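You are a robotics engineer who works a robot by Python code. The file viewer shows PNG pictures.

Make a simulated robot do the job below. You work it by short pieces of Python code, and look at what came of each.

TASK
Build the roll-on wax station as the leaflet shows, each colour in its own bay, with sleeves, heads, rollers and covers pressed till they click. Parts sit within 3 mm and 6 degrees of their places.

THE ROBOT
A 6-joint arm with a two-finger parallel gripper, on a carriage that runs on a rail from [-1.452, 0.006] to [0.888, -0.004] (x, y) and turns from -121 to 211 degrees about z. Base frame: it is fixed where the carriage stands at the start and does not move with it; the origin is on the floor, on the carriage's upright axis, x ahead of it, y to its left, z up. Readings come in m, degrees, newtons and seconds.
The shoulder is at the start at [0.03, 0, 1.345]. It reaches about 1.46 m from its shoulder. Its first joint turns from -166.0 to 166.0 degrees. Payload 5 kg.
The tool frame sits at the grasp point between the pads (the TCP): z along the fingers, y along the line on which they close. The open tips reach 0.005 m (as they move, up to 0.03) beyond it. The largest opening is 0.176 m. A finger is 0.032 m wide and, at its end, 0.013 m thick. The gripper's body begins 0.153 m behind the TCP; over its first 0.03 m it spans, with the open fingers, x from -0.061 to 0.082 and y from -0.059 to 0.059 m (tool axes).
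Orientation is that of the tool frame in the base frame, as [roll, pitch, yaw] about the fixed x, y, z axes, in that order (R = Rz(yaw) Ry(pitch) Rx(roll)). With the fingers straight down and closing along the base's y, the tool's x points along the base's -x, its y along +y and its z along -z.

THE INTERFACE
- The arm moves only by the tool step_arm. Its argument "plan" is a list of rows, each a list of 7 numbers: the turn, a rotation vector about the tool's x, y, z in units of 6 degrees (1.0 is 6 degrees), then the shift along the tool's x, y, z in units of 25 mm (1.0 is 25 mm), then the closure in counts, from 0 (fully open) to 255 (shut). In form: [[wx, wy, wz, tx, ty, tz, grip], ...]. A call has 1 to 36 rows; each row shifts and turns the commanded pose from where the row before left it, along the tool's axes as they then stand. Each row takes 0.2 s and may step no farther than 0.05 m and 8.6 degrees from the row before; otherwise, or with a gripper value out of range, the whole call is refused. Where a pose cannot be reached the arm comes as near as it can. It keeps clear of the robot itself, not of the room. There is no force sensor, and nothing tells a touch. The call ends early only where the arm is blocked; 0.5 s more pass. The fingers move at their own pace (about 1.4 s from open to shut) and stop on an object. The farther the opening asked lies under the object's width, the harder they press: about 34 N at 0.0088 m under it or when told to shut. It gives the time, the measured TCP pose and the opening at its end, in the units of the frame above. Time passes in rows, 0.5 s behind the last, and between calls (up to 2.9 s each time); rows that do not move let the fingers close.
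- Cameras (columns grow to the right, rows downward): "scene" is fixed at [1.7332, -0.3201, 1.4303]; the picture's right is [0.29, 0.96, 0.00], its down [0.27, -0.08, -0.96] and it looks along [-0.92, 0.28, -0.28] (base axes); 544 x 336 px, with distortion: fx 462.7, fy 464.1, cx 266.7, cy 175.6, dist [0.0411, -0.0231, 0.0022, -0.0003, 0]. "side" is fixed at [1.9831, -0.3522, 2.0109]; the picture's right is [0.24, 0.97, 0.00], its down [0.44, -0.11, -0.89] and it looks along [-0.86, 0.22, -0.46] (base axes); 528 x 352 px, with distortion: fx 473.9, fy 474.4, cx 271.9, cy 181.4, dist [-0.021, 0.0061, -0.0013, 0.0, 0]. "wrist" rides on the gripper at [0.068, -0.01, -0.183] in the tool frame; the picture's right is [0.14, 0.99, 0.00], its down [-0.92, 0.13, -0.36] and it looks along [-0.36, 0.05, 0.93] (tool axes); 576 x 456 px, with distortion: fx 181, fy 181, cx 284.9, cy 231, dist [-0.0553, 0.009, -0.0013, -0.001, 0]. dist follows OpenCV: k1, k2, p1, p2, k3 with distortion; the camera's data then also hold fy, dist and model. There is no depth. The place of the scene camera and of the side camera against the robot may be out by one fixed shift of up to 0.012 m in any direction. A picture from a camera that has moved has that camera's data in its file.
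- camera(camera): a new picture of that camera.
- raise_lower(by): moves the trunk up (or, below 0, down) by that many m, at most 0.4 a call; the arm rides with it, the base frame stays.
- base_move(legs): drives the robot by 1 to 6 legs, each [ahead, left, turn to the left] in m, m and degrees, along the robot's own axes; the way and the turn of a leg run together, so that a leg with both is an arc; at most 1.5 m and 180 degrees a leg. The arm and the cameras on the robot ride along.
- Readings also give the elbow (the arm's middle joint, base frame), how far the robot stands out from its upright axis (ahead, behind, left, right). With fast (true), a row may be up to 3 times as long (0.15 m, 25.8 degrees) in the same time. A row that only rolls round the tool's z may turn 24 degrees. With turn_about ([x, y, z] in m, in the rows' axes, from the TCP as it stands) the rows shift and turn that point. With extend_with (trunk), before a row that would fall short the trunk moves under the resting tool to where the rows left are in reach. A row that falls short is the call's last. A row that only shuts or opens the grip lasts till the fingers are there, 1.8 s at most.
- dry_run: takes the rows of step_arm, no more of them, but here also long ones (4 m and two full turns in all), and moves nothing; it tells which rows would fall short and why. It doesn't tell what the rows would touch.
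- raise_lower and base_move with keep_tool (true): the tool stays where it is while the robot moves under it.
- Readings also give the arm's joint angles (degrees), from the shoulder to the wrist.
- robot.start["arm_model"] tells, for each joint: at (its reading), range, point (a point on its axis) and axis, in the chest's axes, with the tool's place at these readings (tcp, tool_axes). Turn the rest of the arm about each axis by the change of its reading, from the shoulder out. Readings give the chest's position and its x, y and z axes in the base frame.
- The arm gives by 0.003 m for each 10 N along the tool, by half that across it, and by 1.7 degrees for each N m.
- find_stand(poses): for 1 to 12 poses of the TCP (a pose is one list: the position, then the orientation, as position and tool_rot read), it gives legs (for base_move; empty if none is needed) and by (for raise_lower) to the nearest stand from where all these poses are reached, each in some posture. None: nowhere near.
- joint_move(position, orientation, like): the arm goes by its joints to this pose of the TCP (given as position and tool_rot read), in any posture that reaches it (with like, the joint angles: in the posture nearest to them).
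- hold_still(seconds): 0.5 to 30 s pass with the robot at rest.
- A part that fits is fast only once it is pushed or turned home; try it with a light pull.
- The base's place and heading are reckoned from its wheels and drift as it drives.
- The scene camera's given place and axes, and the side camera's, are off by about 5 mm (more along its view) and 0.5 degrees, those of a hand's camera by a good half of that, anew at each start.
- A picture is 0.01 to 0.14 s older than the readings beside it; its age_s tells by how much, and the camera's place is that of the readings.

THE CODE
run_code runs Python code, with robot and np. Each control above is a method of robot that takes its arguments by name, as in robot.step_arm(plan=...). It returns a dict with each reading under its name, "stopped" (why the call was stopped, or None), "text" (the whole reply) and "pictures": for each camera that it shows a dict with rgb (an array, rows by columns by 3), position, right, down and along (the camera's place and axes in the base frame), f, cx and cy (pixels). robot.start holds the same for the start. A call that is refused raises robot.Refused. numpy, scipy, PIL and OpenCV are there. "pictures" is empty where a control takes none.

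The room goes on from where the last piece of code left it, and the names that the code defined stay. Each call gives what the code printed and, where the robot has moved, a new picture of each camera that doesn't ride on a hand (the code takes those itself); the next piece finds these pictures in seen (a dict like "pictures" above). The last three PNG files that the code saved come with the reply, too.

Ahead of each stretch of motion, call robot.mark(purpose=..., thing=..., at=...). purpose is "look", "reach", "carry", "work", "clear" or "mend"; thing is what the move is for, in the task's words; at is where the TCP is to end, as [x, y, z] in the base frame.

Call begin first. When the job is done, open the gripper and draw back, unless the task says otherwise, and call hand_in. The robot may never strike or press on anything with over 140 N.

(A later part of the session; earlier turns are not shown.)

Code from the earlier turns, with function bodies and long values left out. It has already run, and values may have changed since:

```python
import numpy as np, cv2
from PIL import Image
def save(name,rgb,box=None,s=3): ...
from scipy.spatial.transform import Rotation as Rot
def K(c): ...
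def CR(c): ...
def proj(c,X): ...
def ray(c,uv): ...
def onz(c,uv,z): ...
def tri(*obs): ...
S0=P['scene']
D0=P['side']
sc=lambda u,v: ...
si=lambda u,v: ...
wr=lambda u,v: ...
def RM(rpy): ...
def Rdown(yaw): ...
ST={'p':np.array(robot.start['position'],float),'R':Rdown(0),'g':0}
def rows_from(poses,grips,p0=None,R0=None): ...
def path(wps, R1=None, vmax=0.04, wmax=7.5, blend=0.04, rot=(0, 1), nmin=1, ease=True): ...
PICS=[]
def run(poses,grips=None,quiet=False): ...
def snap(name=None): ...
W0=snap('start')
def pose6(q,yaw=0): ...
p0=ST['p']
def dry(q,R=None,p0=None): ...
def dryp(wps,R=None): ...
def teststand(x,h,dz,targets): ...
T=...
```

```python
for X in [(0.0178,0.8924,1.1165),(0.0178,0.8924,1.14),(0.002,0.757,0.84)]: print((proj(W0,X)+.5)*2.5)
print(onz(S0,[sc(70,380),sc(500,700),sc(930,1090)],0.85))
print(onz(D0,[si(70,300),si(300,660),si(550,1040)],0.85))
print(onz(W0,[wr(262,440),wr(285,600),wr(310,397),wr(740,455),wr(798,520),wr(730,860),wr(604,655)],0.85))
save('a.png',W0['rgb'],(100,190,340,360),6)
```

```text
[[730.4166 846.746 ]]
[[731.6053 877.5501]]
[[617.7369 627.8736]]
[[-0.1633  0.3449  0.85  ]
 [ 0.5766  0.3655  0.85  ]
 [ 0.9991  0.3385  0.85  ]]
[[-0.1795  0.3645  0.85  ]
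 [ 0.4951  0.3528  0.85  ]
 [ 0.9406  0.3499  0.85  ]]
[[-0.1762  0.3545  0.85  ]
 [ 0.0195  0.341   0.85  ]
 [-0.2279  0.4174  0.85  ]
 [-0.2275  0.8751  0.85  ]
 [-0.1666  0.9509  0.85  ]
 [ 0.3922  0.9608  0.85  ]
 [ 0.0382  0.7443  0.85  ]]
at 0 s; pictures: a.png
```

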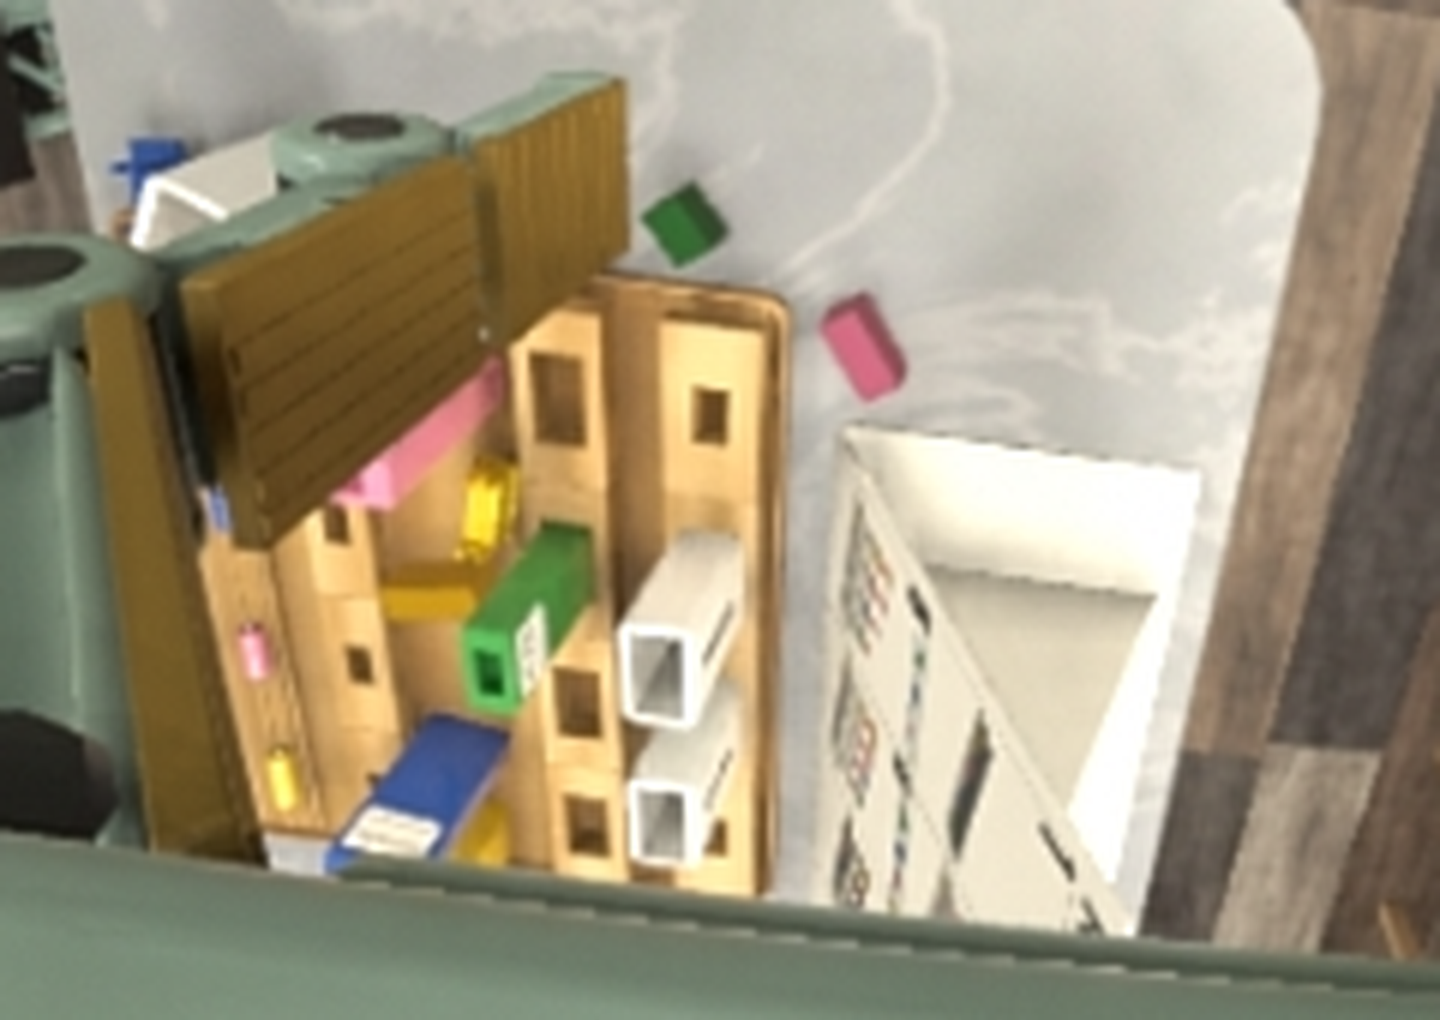

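```python
robot.mark(purpose='reach',thing='sleeve',at=[0.22,0.675,0.94])
r=robot.base_move(legs=[[0.40,0,0]]); print(r['text']); ST['r']=r
if not r['stopped']:
    r=robot.base_move(legs=[[0.39,0,0],[0,0,135]],keep_tool=True); print(r['text']); ST['r']=r
ST['p']=np.array(r['position'],float); ST['R']=RM(r['tool_rot'])
W1=snap('overleaf'); save('a.png',W1['rgb'],(0,0,576,370),2.6)
```

```text
time: 2.9
position: [0.1914, 0.8453, 1.1611]
tool_rot: [-180.0, 0.0, -179.8]
grip_width: 0.1761
joint angles: [-105.6, 45.5, 0.0, 85.3, 0.0, 49.2, 105.6]
elbow: [0.2957, 0.4731, 1.7688]
trunk travel left (down, up): [-0.312, 0.038]
robot x, y, heading: [0.4, -0.0023, -0.0]
stands out: [0.718, 2.084, 0.968, 0.247]
chest position: [0.4002, -0.0017, 1.3442]
chest axes: [[1.0, 0.0028, 0.0], [-0.0028, 1.0, -0.0001], [0.0, 0.0001, 1.0]]
time: 30.0
position: [0.1954, 0.8482, 1.1621]
tool_rot: [179.9, -0.1, 179.7]
grip_width: 0.1761
joint angles: [9.9, 56.9, 0.0, 59.3, -0.1, 63.7, 125.1]
elbow: [0.4485, 0.4843, 1.6637]
trunk travel left (down, up): [-0.312, 0.038]
robot x, y, heading: [0.795, -0.0011, 135.1]
stands out: [1.848, 0.325, 1.844, 0.324]
chest position: [0.7942, -0.0023, 1.3447]
chest axes: [[-0.705, 0.7092, 0.0001], [-0.7092, -0.705, 0.0], [0.0001, 0.0, 1.0]]
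at 30 s; pictures: scene, side, a.png
```

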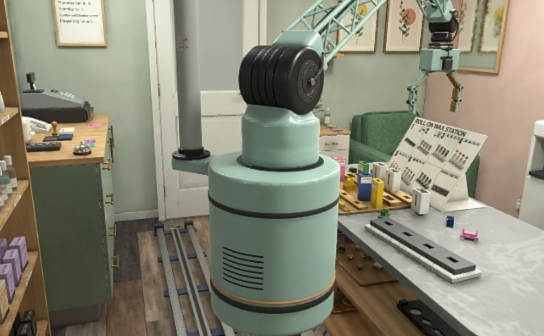

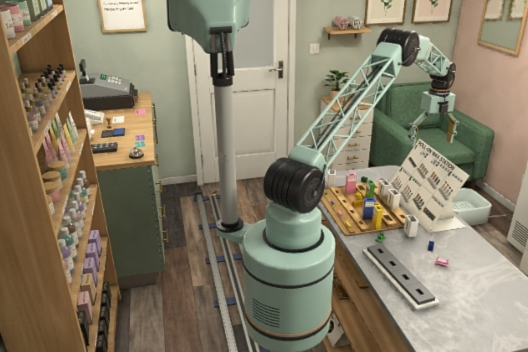

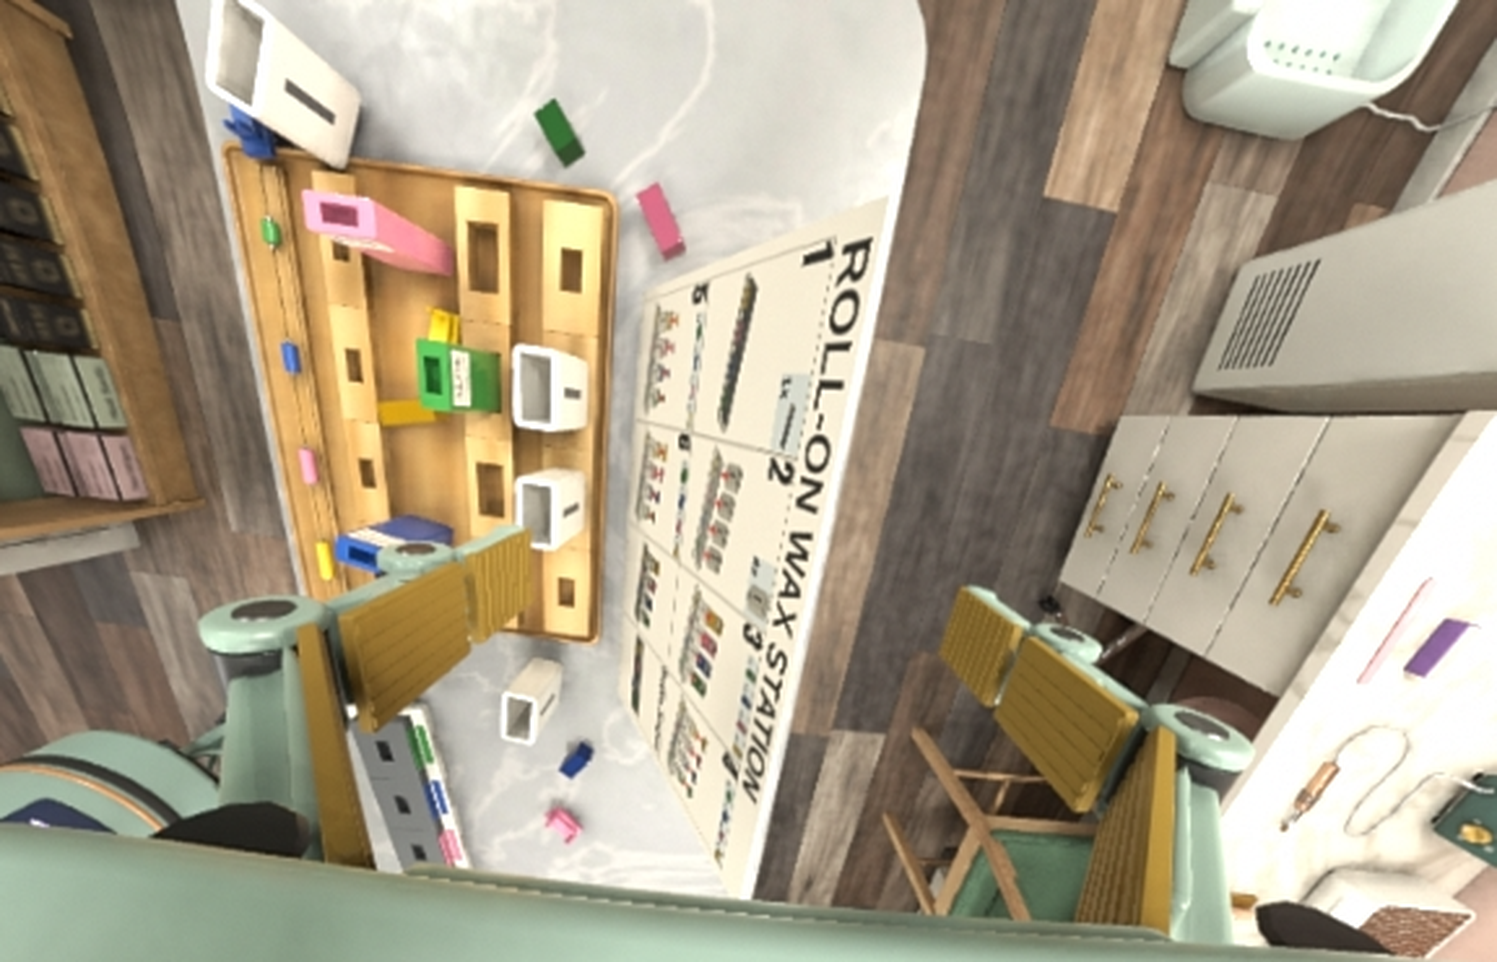

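```python
cz=lambda u,v,s=2.6,o=(0,0):((u+.5)/s-.5+o[0],(v+.5)/s-.5+o[1])
print(onz(W1,[cz(535,387),cz(533,515),cz(518,718),cz(235,50)],0.95))
ps=path([(0.20,0.72,1.165),(0.21,0.685,1.085)],R1=Rdown(0),blend=0.05)
gs=[0 if p[1]>0.77 else 150 for p,_ in ps]
print(robot.dry_run(plan=rows_from(ps,gs))['text'])
r=run(ps,gs); print(r['text'])
W2=snap('leaf2'); save('a.png',W2['rgb'],(0,0,576,370),2.6)
```

```text
[[ 0.1244  0.6769  0.95  ]
 [ 0.2258  0.6741  0.95  ]
 [ 0.4361  0.6532  0.95  ]
 [-0.0578  0.4802  0.95  ]]
every row is in reach
t 31.9 cmd [0.21  0.685 1.085] err mm [-0.6 -2.5 -1.5] rot err [ 0.1  0.3 -0.1] g 150 w 0.0727 stop None
time: 31.9
position: [0.2094, 0.6825, 1.0835]
tool_rot: [179.9, -0.3, 179.9]
grip_width: 0.0727
joint angles: [4.6, 49.2, 0.0, 88.7, 0.1, 42.0, 130.1]
elbow: [0.434, 0.4134, 1.7359]
joints allow a turn about the tool's z of: [40.0, -300.0]
trunk travel left (down, up): [-0.312, 0.038]
robot x, y, heading: [0.795, -0.0011, 135.1]
stands out: [1.848, 0.325, 1.844, 0.324]
chest position: [0.7942, -0.0022, 1.3447]
chest axes: [[-0.705, 0.7092, 0.0], [-0.7092, -0.705, 0.0001], [0.0001, 0.0, 1.0]]
at 32 s; pictures: scene, side, a.png
```

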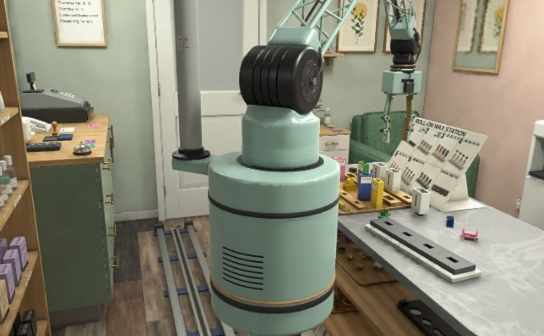

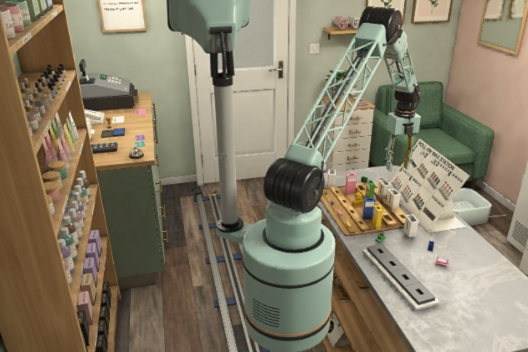

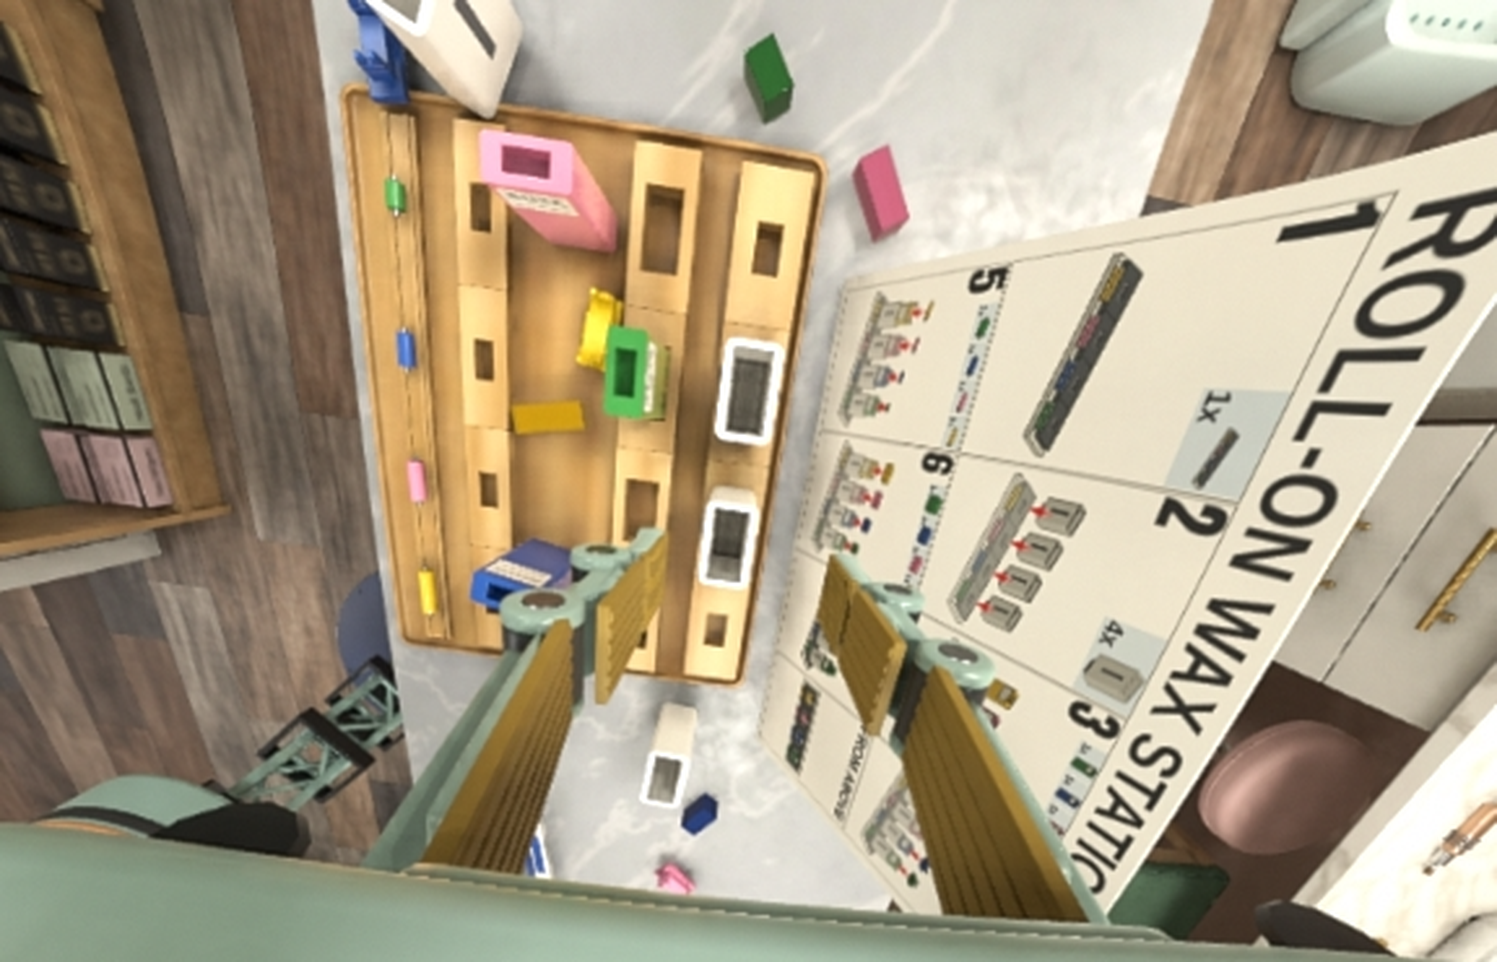

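```python
for nm,a,b in [('leafBL',(645,292),(841,284)),('leafBR',(620,702),(762,738)),('corner1',(835,237),(1397,191)),('c2',(797,462),(1240,500)),
  ('slvB',(535,387),(750,390)),('slvC',(533,515),(728,545)),('slvD',(518,718),(663,780)),('green',(434,374),(626,372)),('pink',(339,213),(527,160)),
  ('hole1',(571,270),(767,249)),('hole4',(566,592),(715,630)),('rg',(270,232),(395,195)),('rb',(290,357),(405,348)),('rp',(308,466),(417,481)),('ry',(324,560),(427,591)),('ph',(563,825),(675,878))]:
    print(nm,*tri((W1,cz(*a)),(W2,cz(*b))))
def rect(c,O,U,V,nu,nv,res):
    g=np.stack(np.meshgrid(np.arange(nu)*res,np.arange(nv)*res),-1).reshape(-1,2)
    X=np.array(O)+g[:,:1]*np.array(U)+g[:,1:]*np.array(V)
    uv=proj(c,X).reshape(nv,nu,2).astype(np.float32)
    return cv2.remap(np.ascontiguousarray(c['rgb']).astype(np.uint8),uv[...,0],uv[...,1],cv2.INTER_LANCZOS4)
BL=tri((W1,cz(645,292)),(W2,cz(841,284)))[0]; C1=tri((W1,cz(835,237)),(W2,cz(1397,191)))[0]
up=C1-BL; up[0]=0; up/=np.linalg.norm(up); print(up)
LO=BL+up*0.33-np.array([0.01,0,0])
Image.fromarray(rect(W2,LO,(1,0,0),-up,1450,1130,0.0003)).save('a.png')
Image.fromarray(rect(W1,LO,(1,0,0),-up,1450,1130,0.0003)).save('b.png')
```

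```text
leafBL [0.0301 0.7373 0.8517] [array([0. , 0.3]), array([ 0. , -0.3])]
leafBR [0.4533 0.7391 0.8628] [array([ 0.7, -2.4]), array([-0.6,  2.7])]
corner1 [0.0431 0.8698 1.0955] [array([ 0. , -1.3]), array([-1.3,  2.1])]
c2 [0.1415 0.8699 1.0944] [array([ 0.2, -1.8]), array([-0.8,  2.3])]
slvB [0.1232 0.6781 0.9534] [array([-0.1, -0.6]), array([-0. ,  0.8])]
slvC [0.2222 0.677  0.9564] [array([ 0.1, -0.8]), array([-0.2,  1. ])]
slvD [0.4462 0.647  0.9369] [array([ 0., -0.]), array([-0.,  0.])]
green [0.1234 0.6032 0.9599] [array([-0.1, -0.5]), array([0. , 0.6])]
pink [0.0272 0.5464 0.9654] [array([-0.4, -0.7]), array([0.4, 1. ])]
hole1 [0.0247 0.6776 0.8771] [array([-0.1, -0.5]), array([0. , 0.7])]
hole4 [0.3237 0.676  0.8725] [array([ 0.1, -0.2]), array([-0.1,  0.3])]
rg [0.0253 0.4189 0.8812] [array([-0.4, -0.6]), array([0.4, 0.8])]
rb [0.1224 0.4138 0.8752] [array([-0.3, -0.7]), array([0.3, 0.9])]
rp [0.2233 0.4117 0.8721] [array([ 0. , -0.4]), array([-0. ,  0.5])]
ry [0.3242 0.408  0.8685] [array([ 0.2, -0.3]), array([-0.2,  0.4])]
ph [0.6766 0.6656 0.8585] [array([ 0.4, -0.8]), array([-0.4,  0.9])]
[0.     0.4775 0.8786]
at 32 s; pictures: a.png, b.png
```

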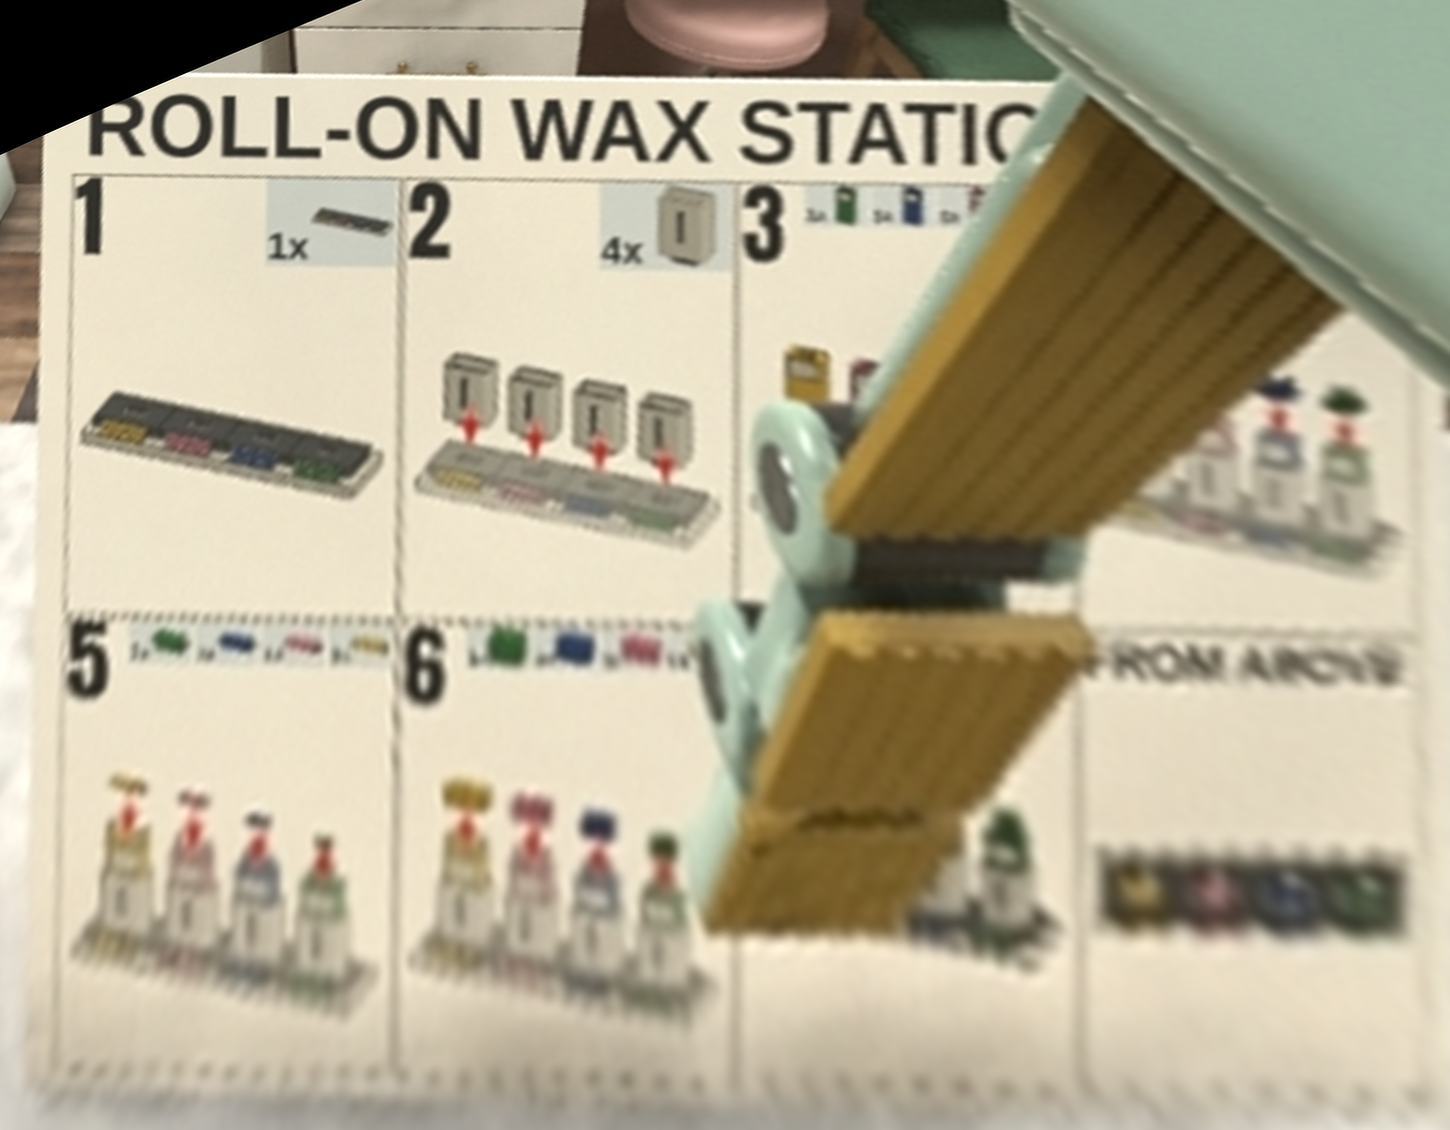

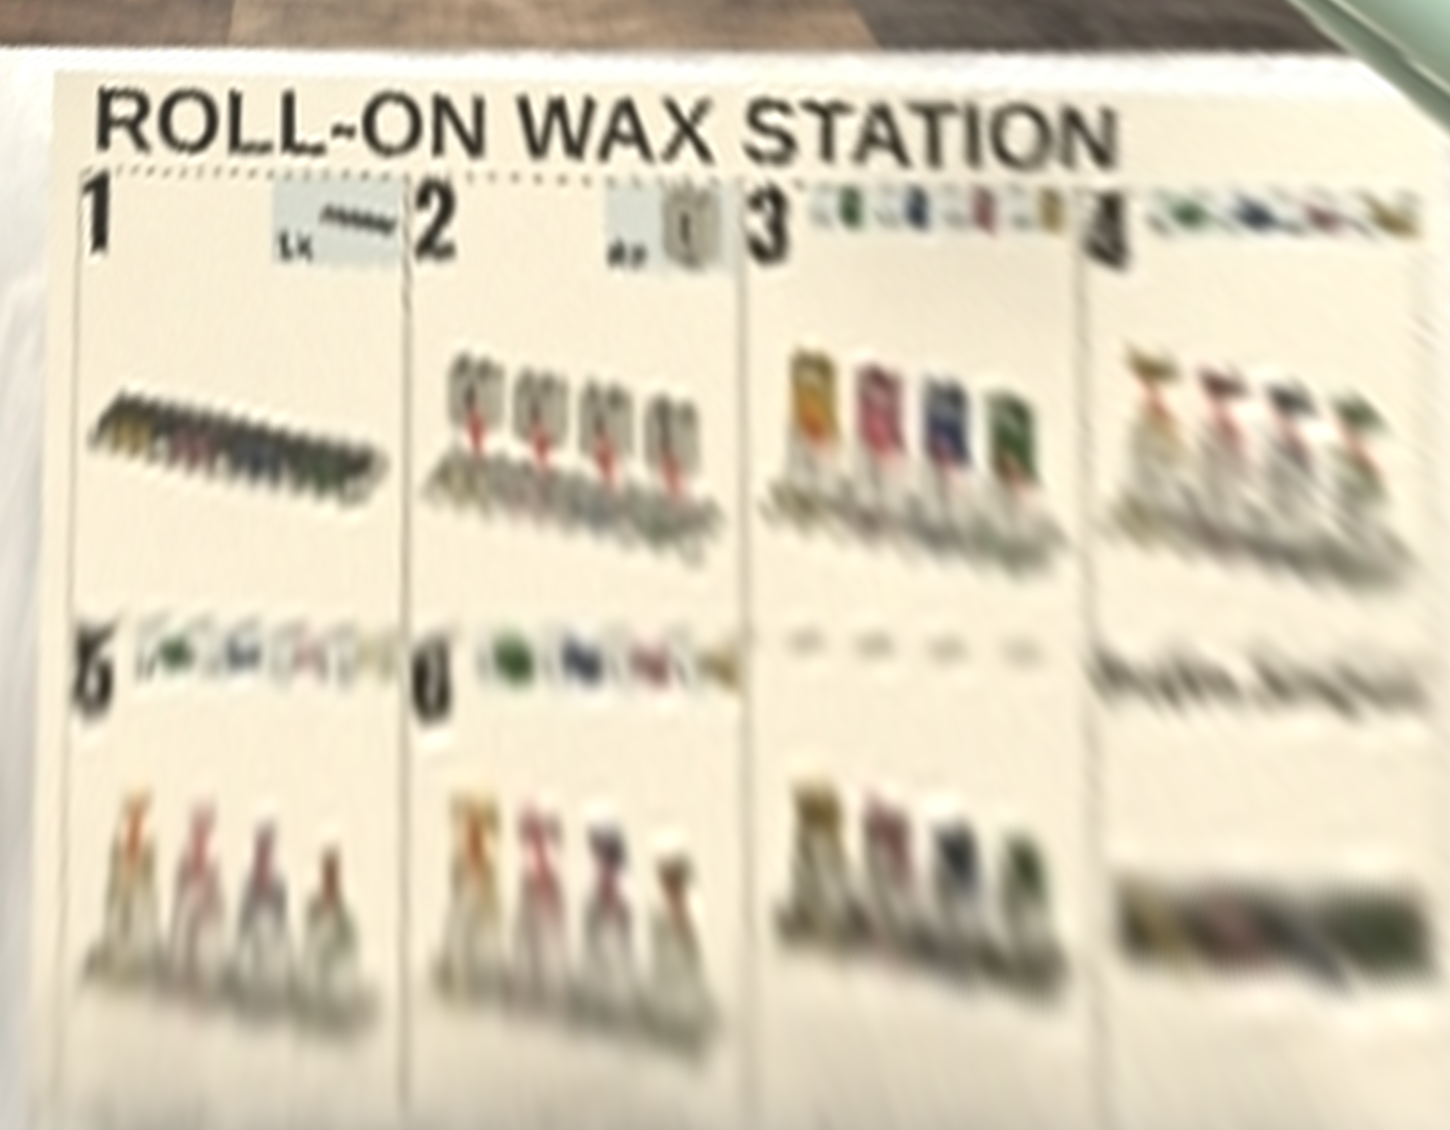

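```python
from PIL import ImageDraw
# nominal mount from the pictures' own data
for c in PICS:
    print(c['name'],c['R'].T@(c['position']-c['p']),(CR(c)@c['R']).ravel())
M0=np.mean([CR(c)@c['R'] for c in PICS],0); u_,_,v_=np.linalg.svd(M0); M0=u_@v_
T0=np.mean([c['R'].T@(c['position']-c['p']) for c in PICS],0)
CAL={'t':T0.copy(),'M':M0.copy()}
def cam(c,p=None,R=None,cal=None):
    cal=cal or CAL; p=c['p'] if p is None else p; R=c['R'] if R is None else R
    d=dict(c); d['position']=p+R@cal['t']; A=cal['M']@R.T; d['right'],d['down'],d['along']=A; return d
def tcam(c,cal=None): return cam(c,np.zeros(3),np.eye(3),cal)
def view(c,box,s,segs=(),pts=(),name=None,grid=0,gamma=1.0):
    rgb=np.asarray(c['rgb']).astype(np.uint8)
    if gamma!=1: rgb=(255*(rgb/255.)**gamma).astype(np.uint8)
    box=tuple(int(b) for b in box)
    im=Image.fromarray(rgb).crop(box); im=im.resize((im.width*s,im.height*s),Image.BICUBIC); dr=ImageDraw.Draw(im)
    f=lambda uv:(np.atleast_2d(uv)-box[:2]+.5)*s-.5
    if grid:
        for u in range(-(-box[0]//grid)*grid,box[2],grid):
            x=f([u,0])[0,0]; dr.line([(x,0),(x,8)],fill='red'); dr.text((x+2,8),str(u),fill='red')
        for v in range(-(-box[1]//grid)*grid,box[3],grid):
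            y=f([0,v])[0,1]; dr.line([(0,y),(8,y)],fill='red'); dr.text((10,y-5),str(v),fill='red')
    for sg in segs:
        a,b=np.array(sg[0],float),np.array(sg[1],float); col=sg[2] if len(sg)>2 and isinstance(sg[2],str) else 'red'
        q=f(proj(c,a+np.linspace(0,1,8)[:,None]*(b-a))); dr.line([tuple(x) for x in q],fill=col,width=1)
    for uv in pts:
        x,y=f(uv)[0]; dr.ellipse([x-1.5,y-1.5,x+1.5,y+1.5],fill='cyan')
    if name: im.save(name)
    return im
def hcat(ims,name,vert=False):
    if vert: o=Image.new('RGB',(max(i.width for i in ims),sum(i.height for i in ims)))
    else: o=Image.new('RGB',(sum(i.width for i in ims),max(i.height for i in ims)))
    k=0
    for i in ims:
        o.paste(i,(0,k) if vert else (k,0)); k+=i.height if vert else i.width
    o.save(name); return o
def padsegs(w,zt,hx=0.016,L=0.07):
    o=[]
    for sy in (-1,1):
        y=sy*w/2; o+=[((hx,y,zt),(-hx,y,zt)),((hx,y,zt),(hx,y,zt-L)),((-hx,y,zt),(-hx,y,zt-L))]
    return o
hcat([view(tcam(W1),(115,190,215,290),8,padsegs(W1['w'],.005),grid=10),view(tcam(W1),(350,215,450,320),8,padsegs(W1['w'],.005),grid=10)],'a.png')
view(tcam(W2),(205,190,365,300),10,padsegs(W2['w'],.026),name='b.png',grid=10)
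```

```text
start [ 0.0694 -0.0101 -0.1837] [ 0.1389  0.9903 -0.0003 -0.9224  0.1292 -0.3641 -0.3605  0.0509  0.9314]
overleaf [ 0.0683 -0.0094 -0.1827] [ 0.1414  0.99    0.001  -0.922   0.132  -0.364  -0.3605  0.0506  0.9315]
leaf2 [ 0.0695 -0.0076 -0.184 ] [ 0.1397  0.9902  0.0007 -0.9222  0.1303 -0.3642 -0.3607  0.0502  0.9313]
at 32 s; pictures: a.png, b.png
```

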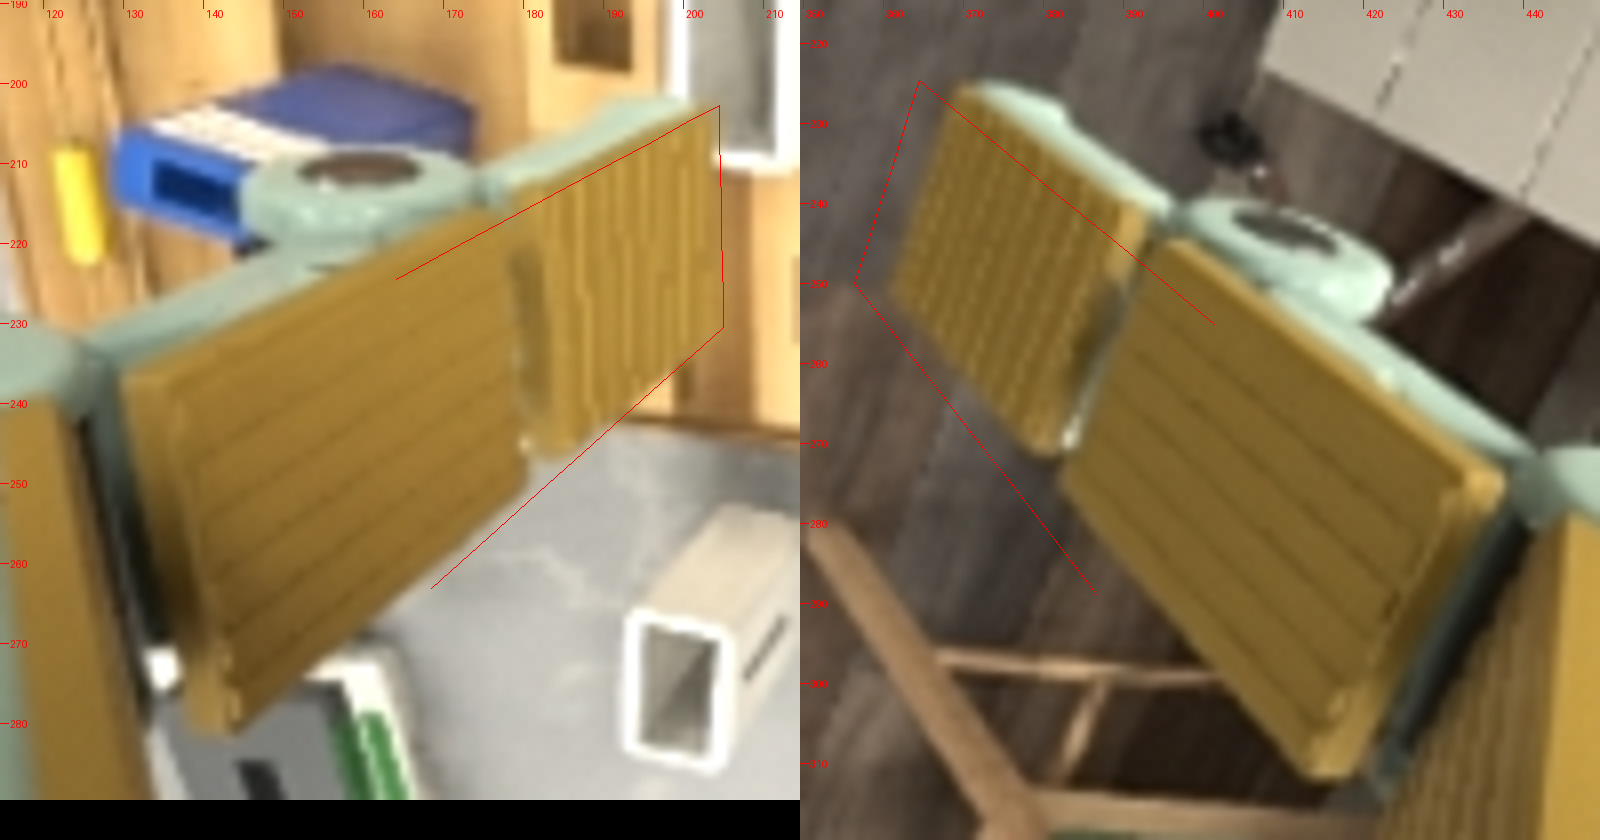

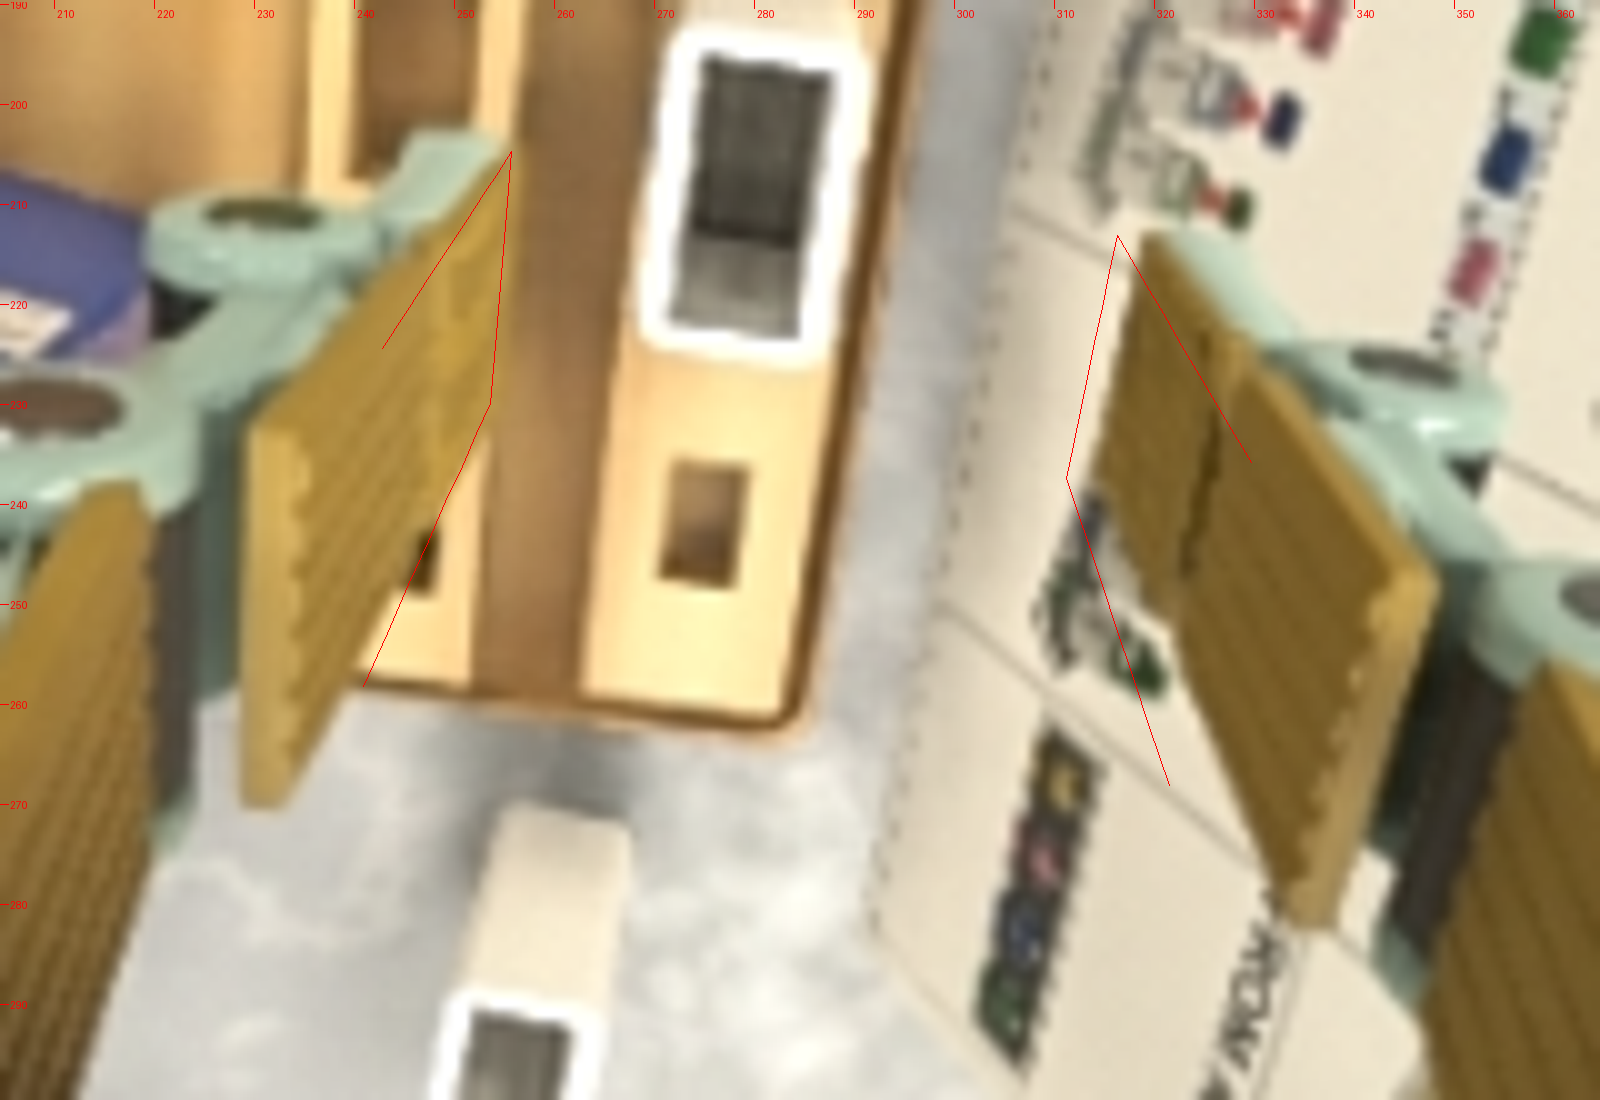

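```python
def orth(A):
    u,_,v=np.linalg.svd(A); return u@v
M0=orth(CR(PICS[0])@np.diag([-1.,1,-1])); T0=np.array([0.0678,-0.0102,-0.1834])
def fixpose(c):
    c['p_read'],c['R_read']=c.get('p_read',c['p']),c.get('R_read',c['R'])
    c['R']=orth(CR(c).T@M0); c['p']=np.array(c['position'])-c['R']@T0
    return c
for c in PICS:
    fixpose(c); print(c['p'],(c['p']-c['pc'])*1e3,np.degrees(Rot.from_matrix(c['R']@c['Rc'].T).as_rotvec()),np.degrees(Rot.from_matrix(c['R']@Rdown(0).T).as_rotvec()))
_snap0=snap
def snap(name=None,n=1):
    c=fixpose(_snap0(name))
    print('pic',c['i'],name,'p',c['p'],'-cmd mm',np.round((c['p']-c['pc'])*1e3,1),'rot',np.round(np.degrees(Rot.from_matrix(c['R']@c['Rc'].T).as_rotvec()),2),'w',c['w'])
    return c
CAL={'t':T0.copy(),'M':M0.copy()}
a=robot.camera(camera='wrist')['pictures']['wrist']
print(a['position'],W2['position'],a['along'],W2['along'],np.abs(a['rgb'].astype(float)-W2['rgb']).mean(), a['age_s'])
view(tcam(W2),(130,190,440,370),5,name='a.png',grid=10,gamma=0.7)
view(tcam(W0),(60,190,490,370),3,name='b.png',grid=20,gamma=0.7)
hcat([view(tcam(W0),(115,190,215,290),8,grid=10),view(tcam(W0),(350,215,450,320),8,grid=10)],'c.png')
```

```text
[-0.2077  0.8485  1.1613] [-1.6 -0.2  0.3] [ 0. -0.  0.] [ 0. -0.  0.]
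[0.1949 0.8486 1.1614] [-0.4769  0.3818 -0.7249] [-0.1726 -0.0043  0.1426] [-0.0725  0.0951 -0.1576]
[0.2078 0.6847 1.0841] [-2.2025 -0.3387 -0.9442] [-0.0552  0.2846 -0.0527] [-0.0552  0.2846 -0.0527]
[0.1409 0.6747 1.2678] [0.1409 0.6747 1.2678] [ 0.3559  0.0512 -0.9331] [ 0.3559  0.0512 -0.9331] 0.8999984770955166 0.078
at 32 s; pictures: a.png, b.png, c.png
```

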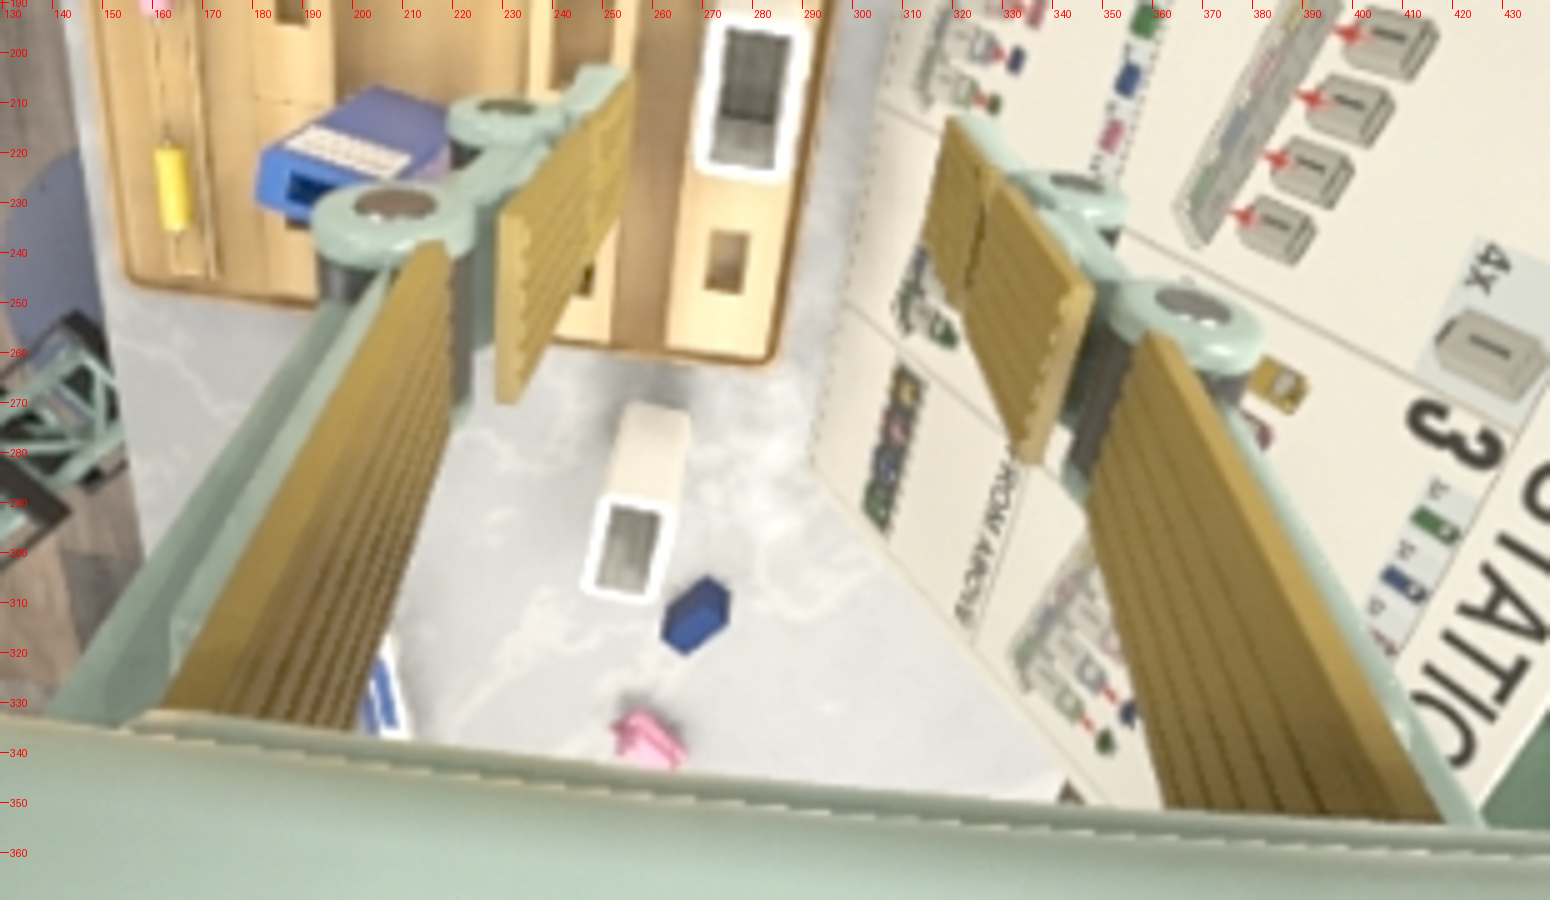

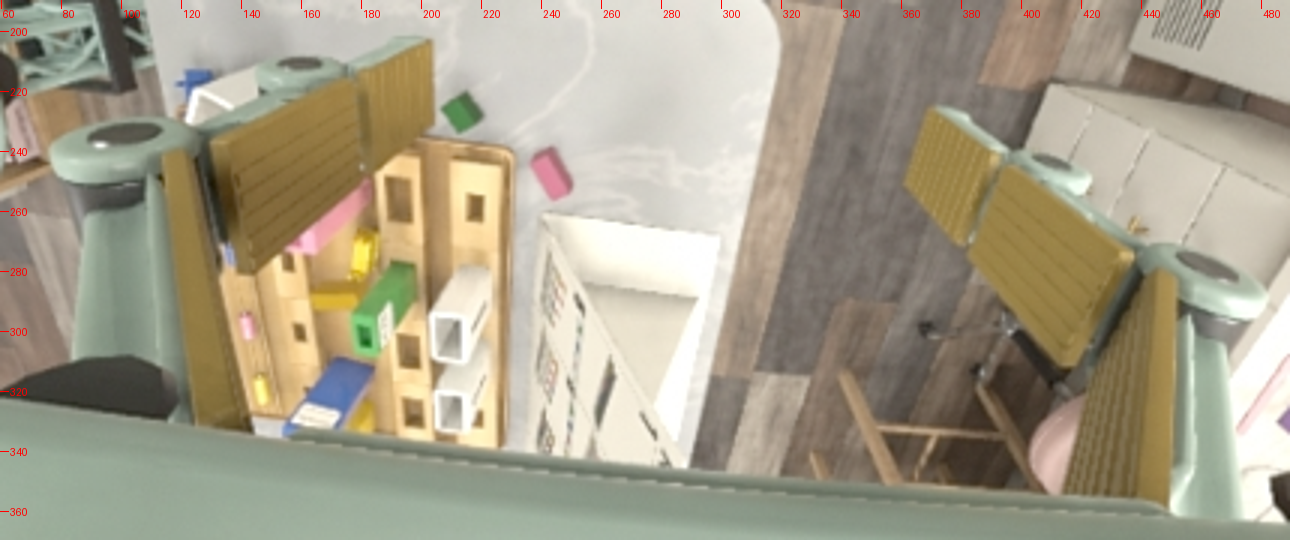

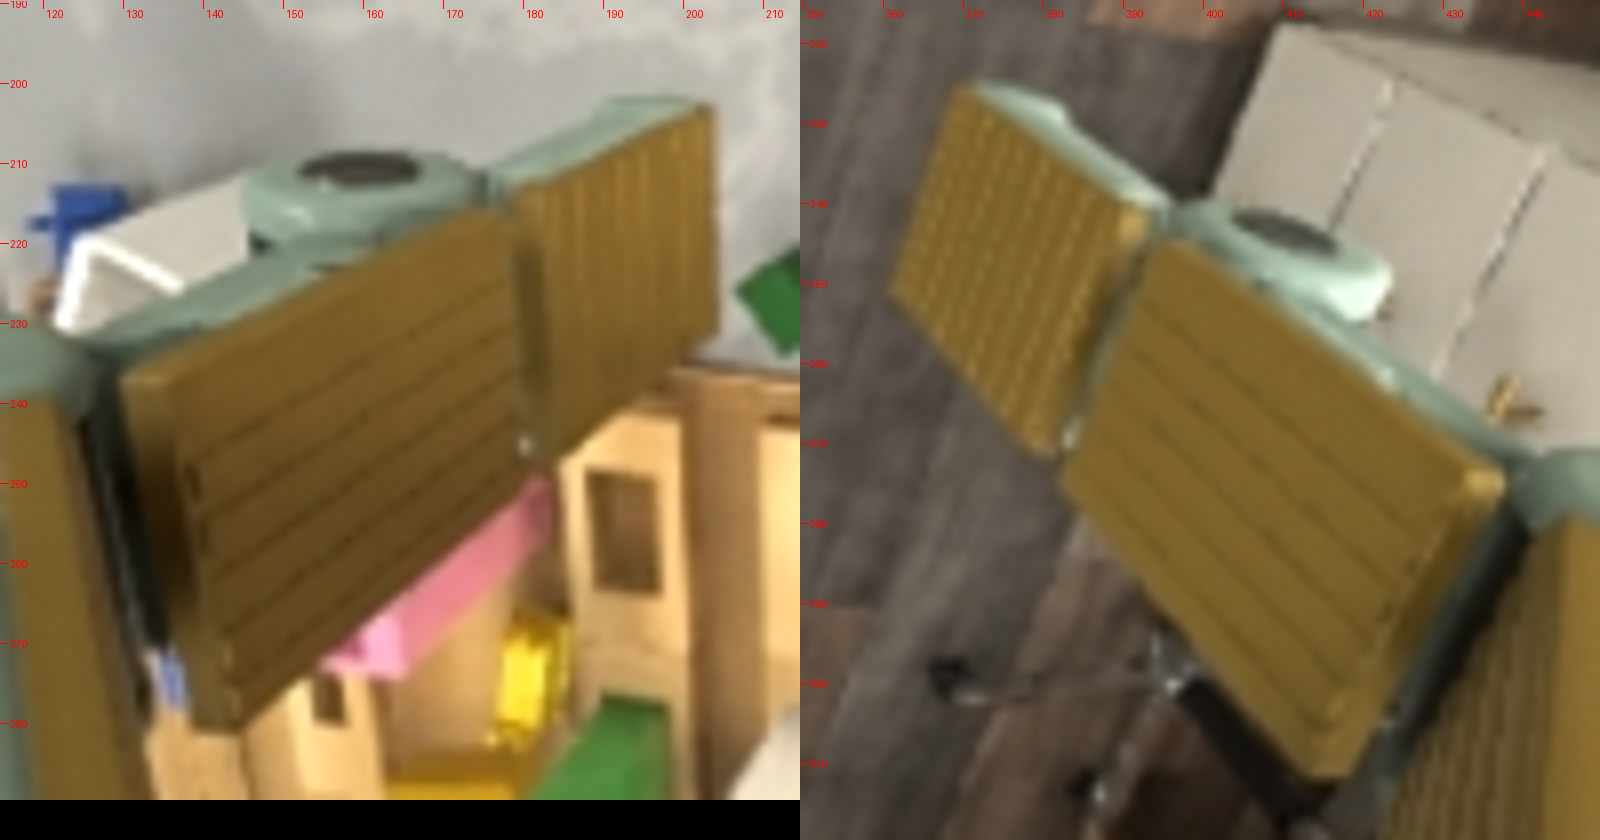

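```python
r=run(path([(0.223,0.677,1.01)],vmax=0.03),170)
W3=snap('aboveC'); save('a.png',W3['rgb'],(0,0,576,370),2.6)
view(W3,(205,180,365,300),10,name='b.png',grid=10)
```

```text
t 32.9 cmd [0.223 0.677 1.01 ] err mm [ 1.   0.3 -0.8] rot err [ 0.  -0.1 -0. ] g 170 w 0.0588 stop None
pic 3 aboveC p [0.2216 0.6763 1.0086] -cmd mm [-1.4 -0.7 -1.4] rot [-0.16  0.01 -0.02] w 0.0588
at 33 s; pictures: scene, side, a.png, b.png
```

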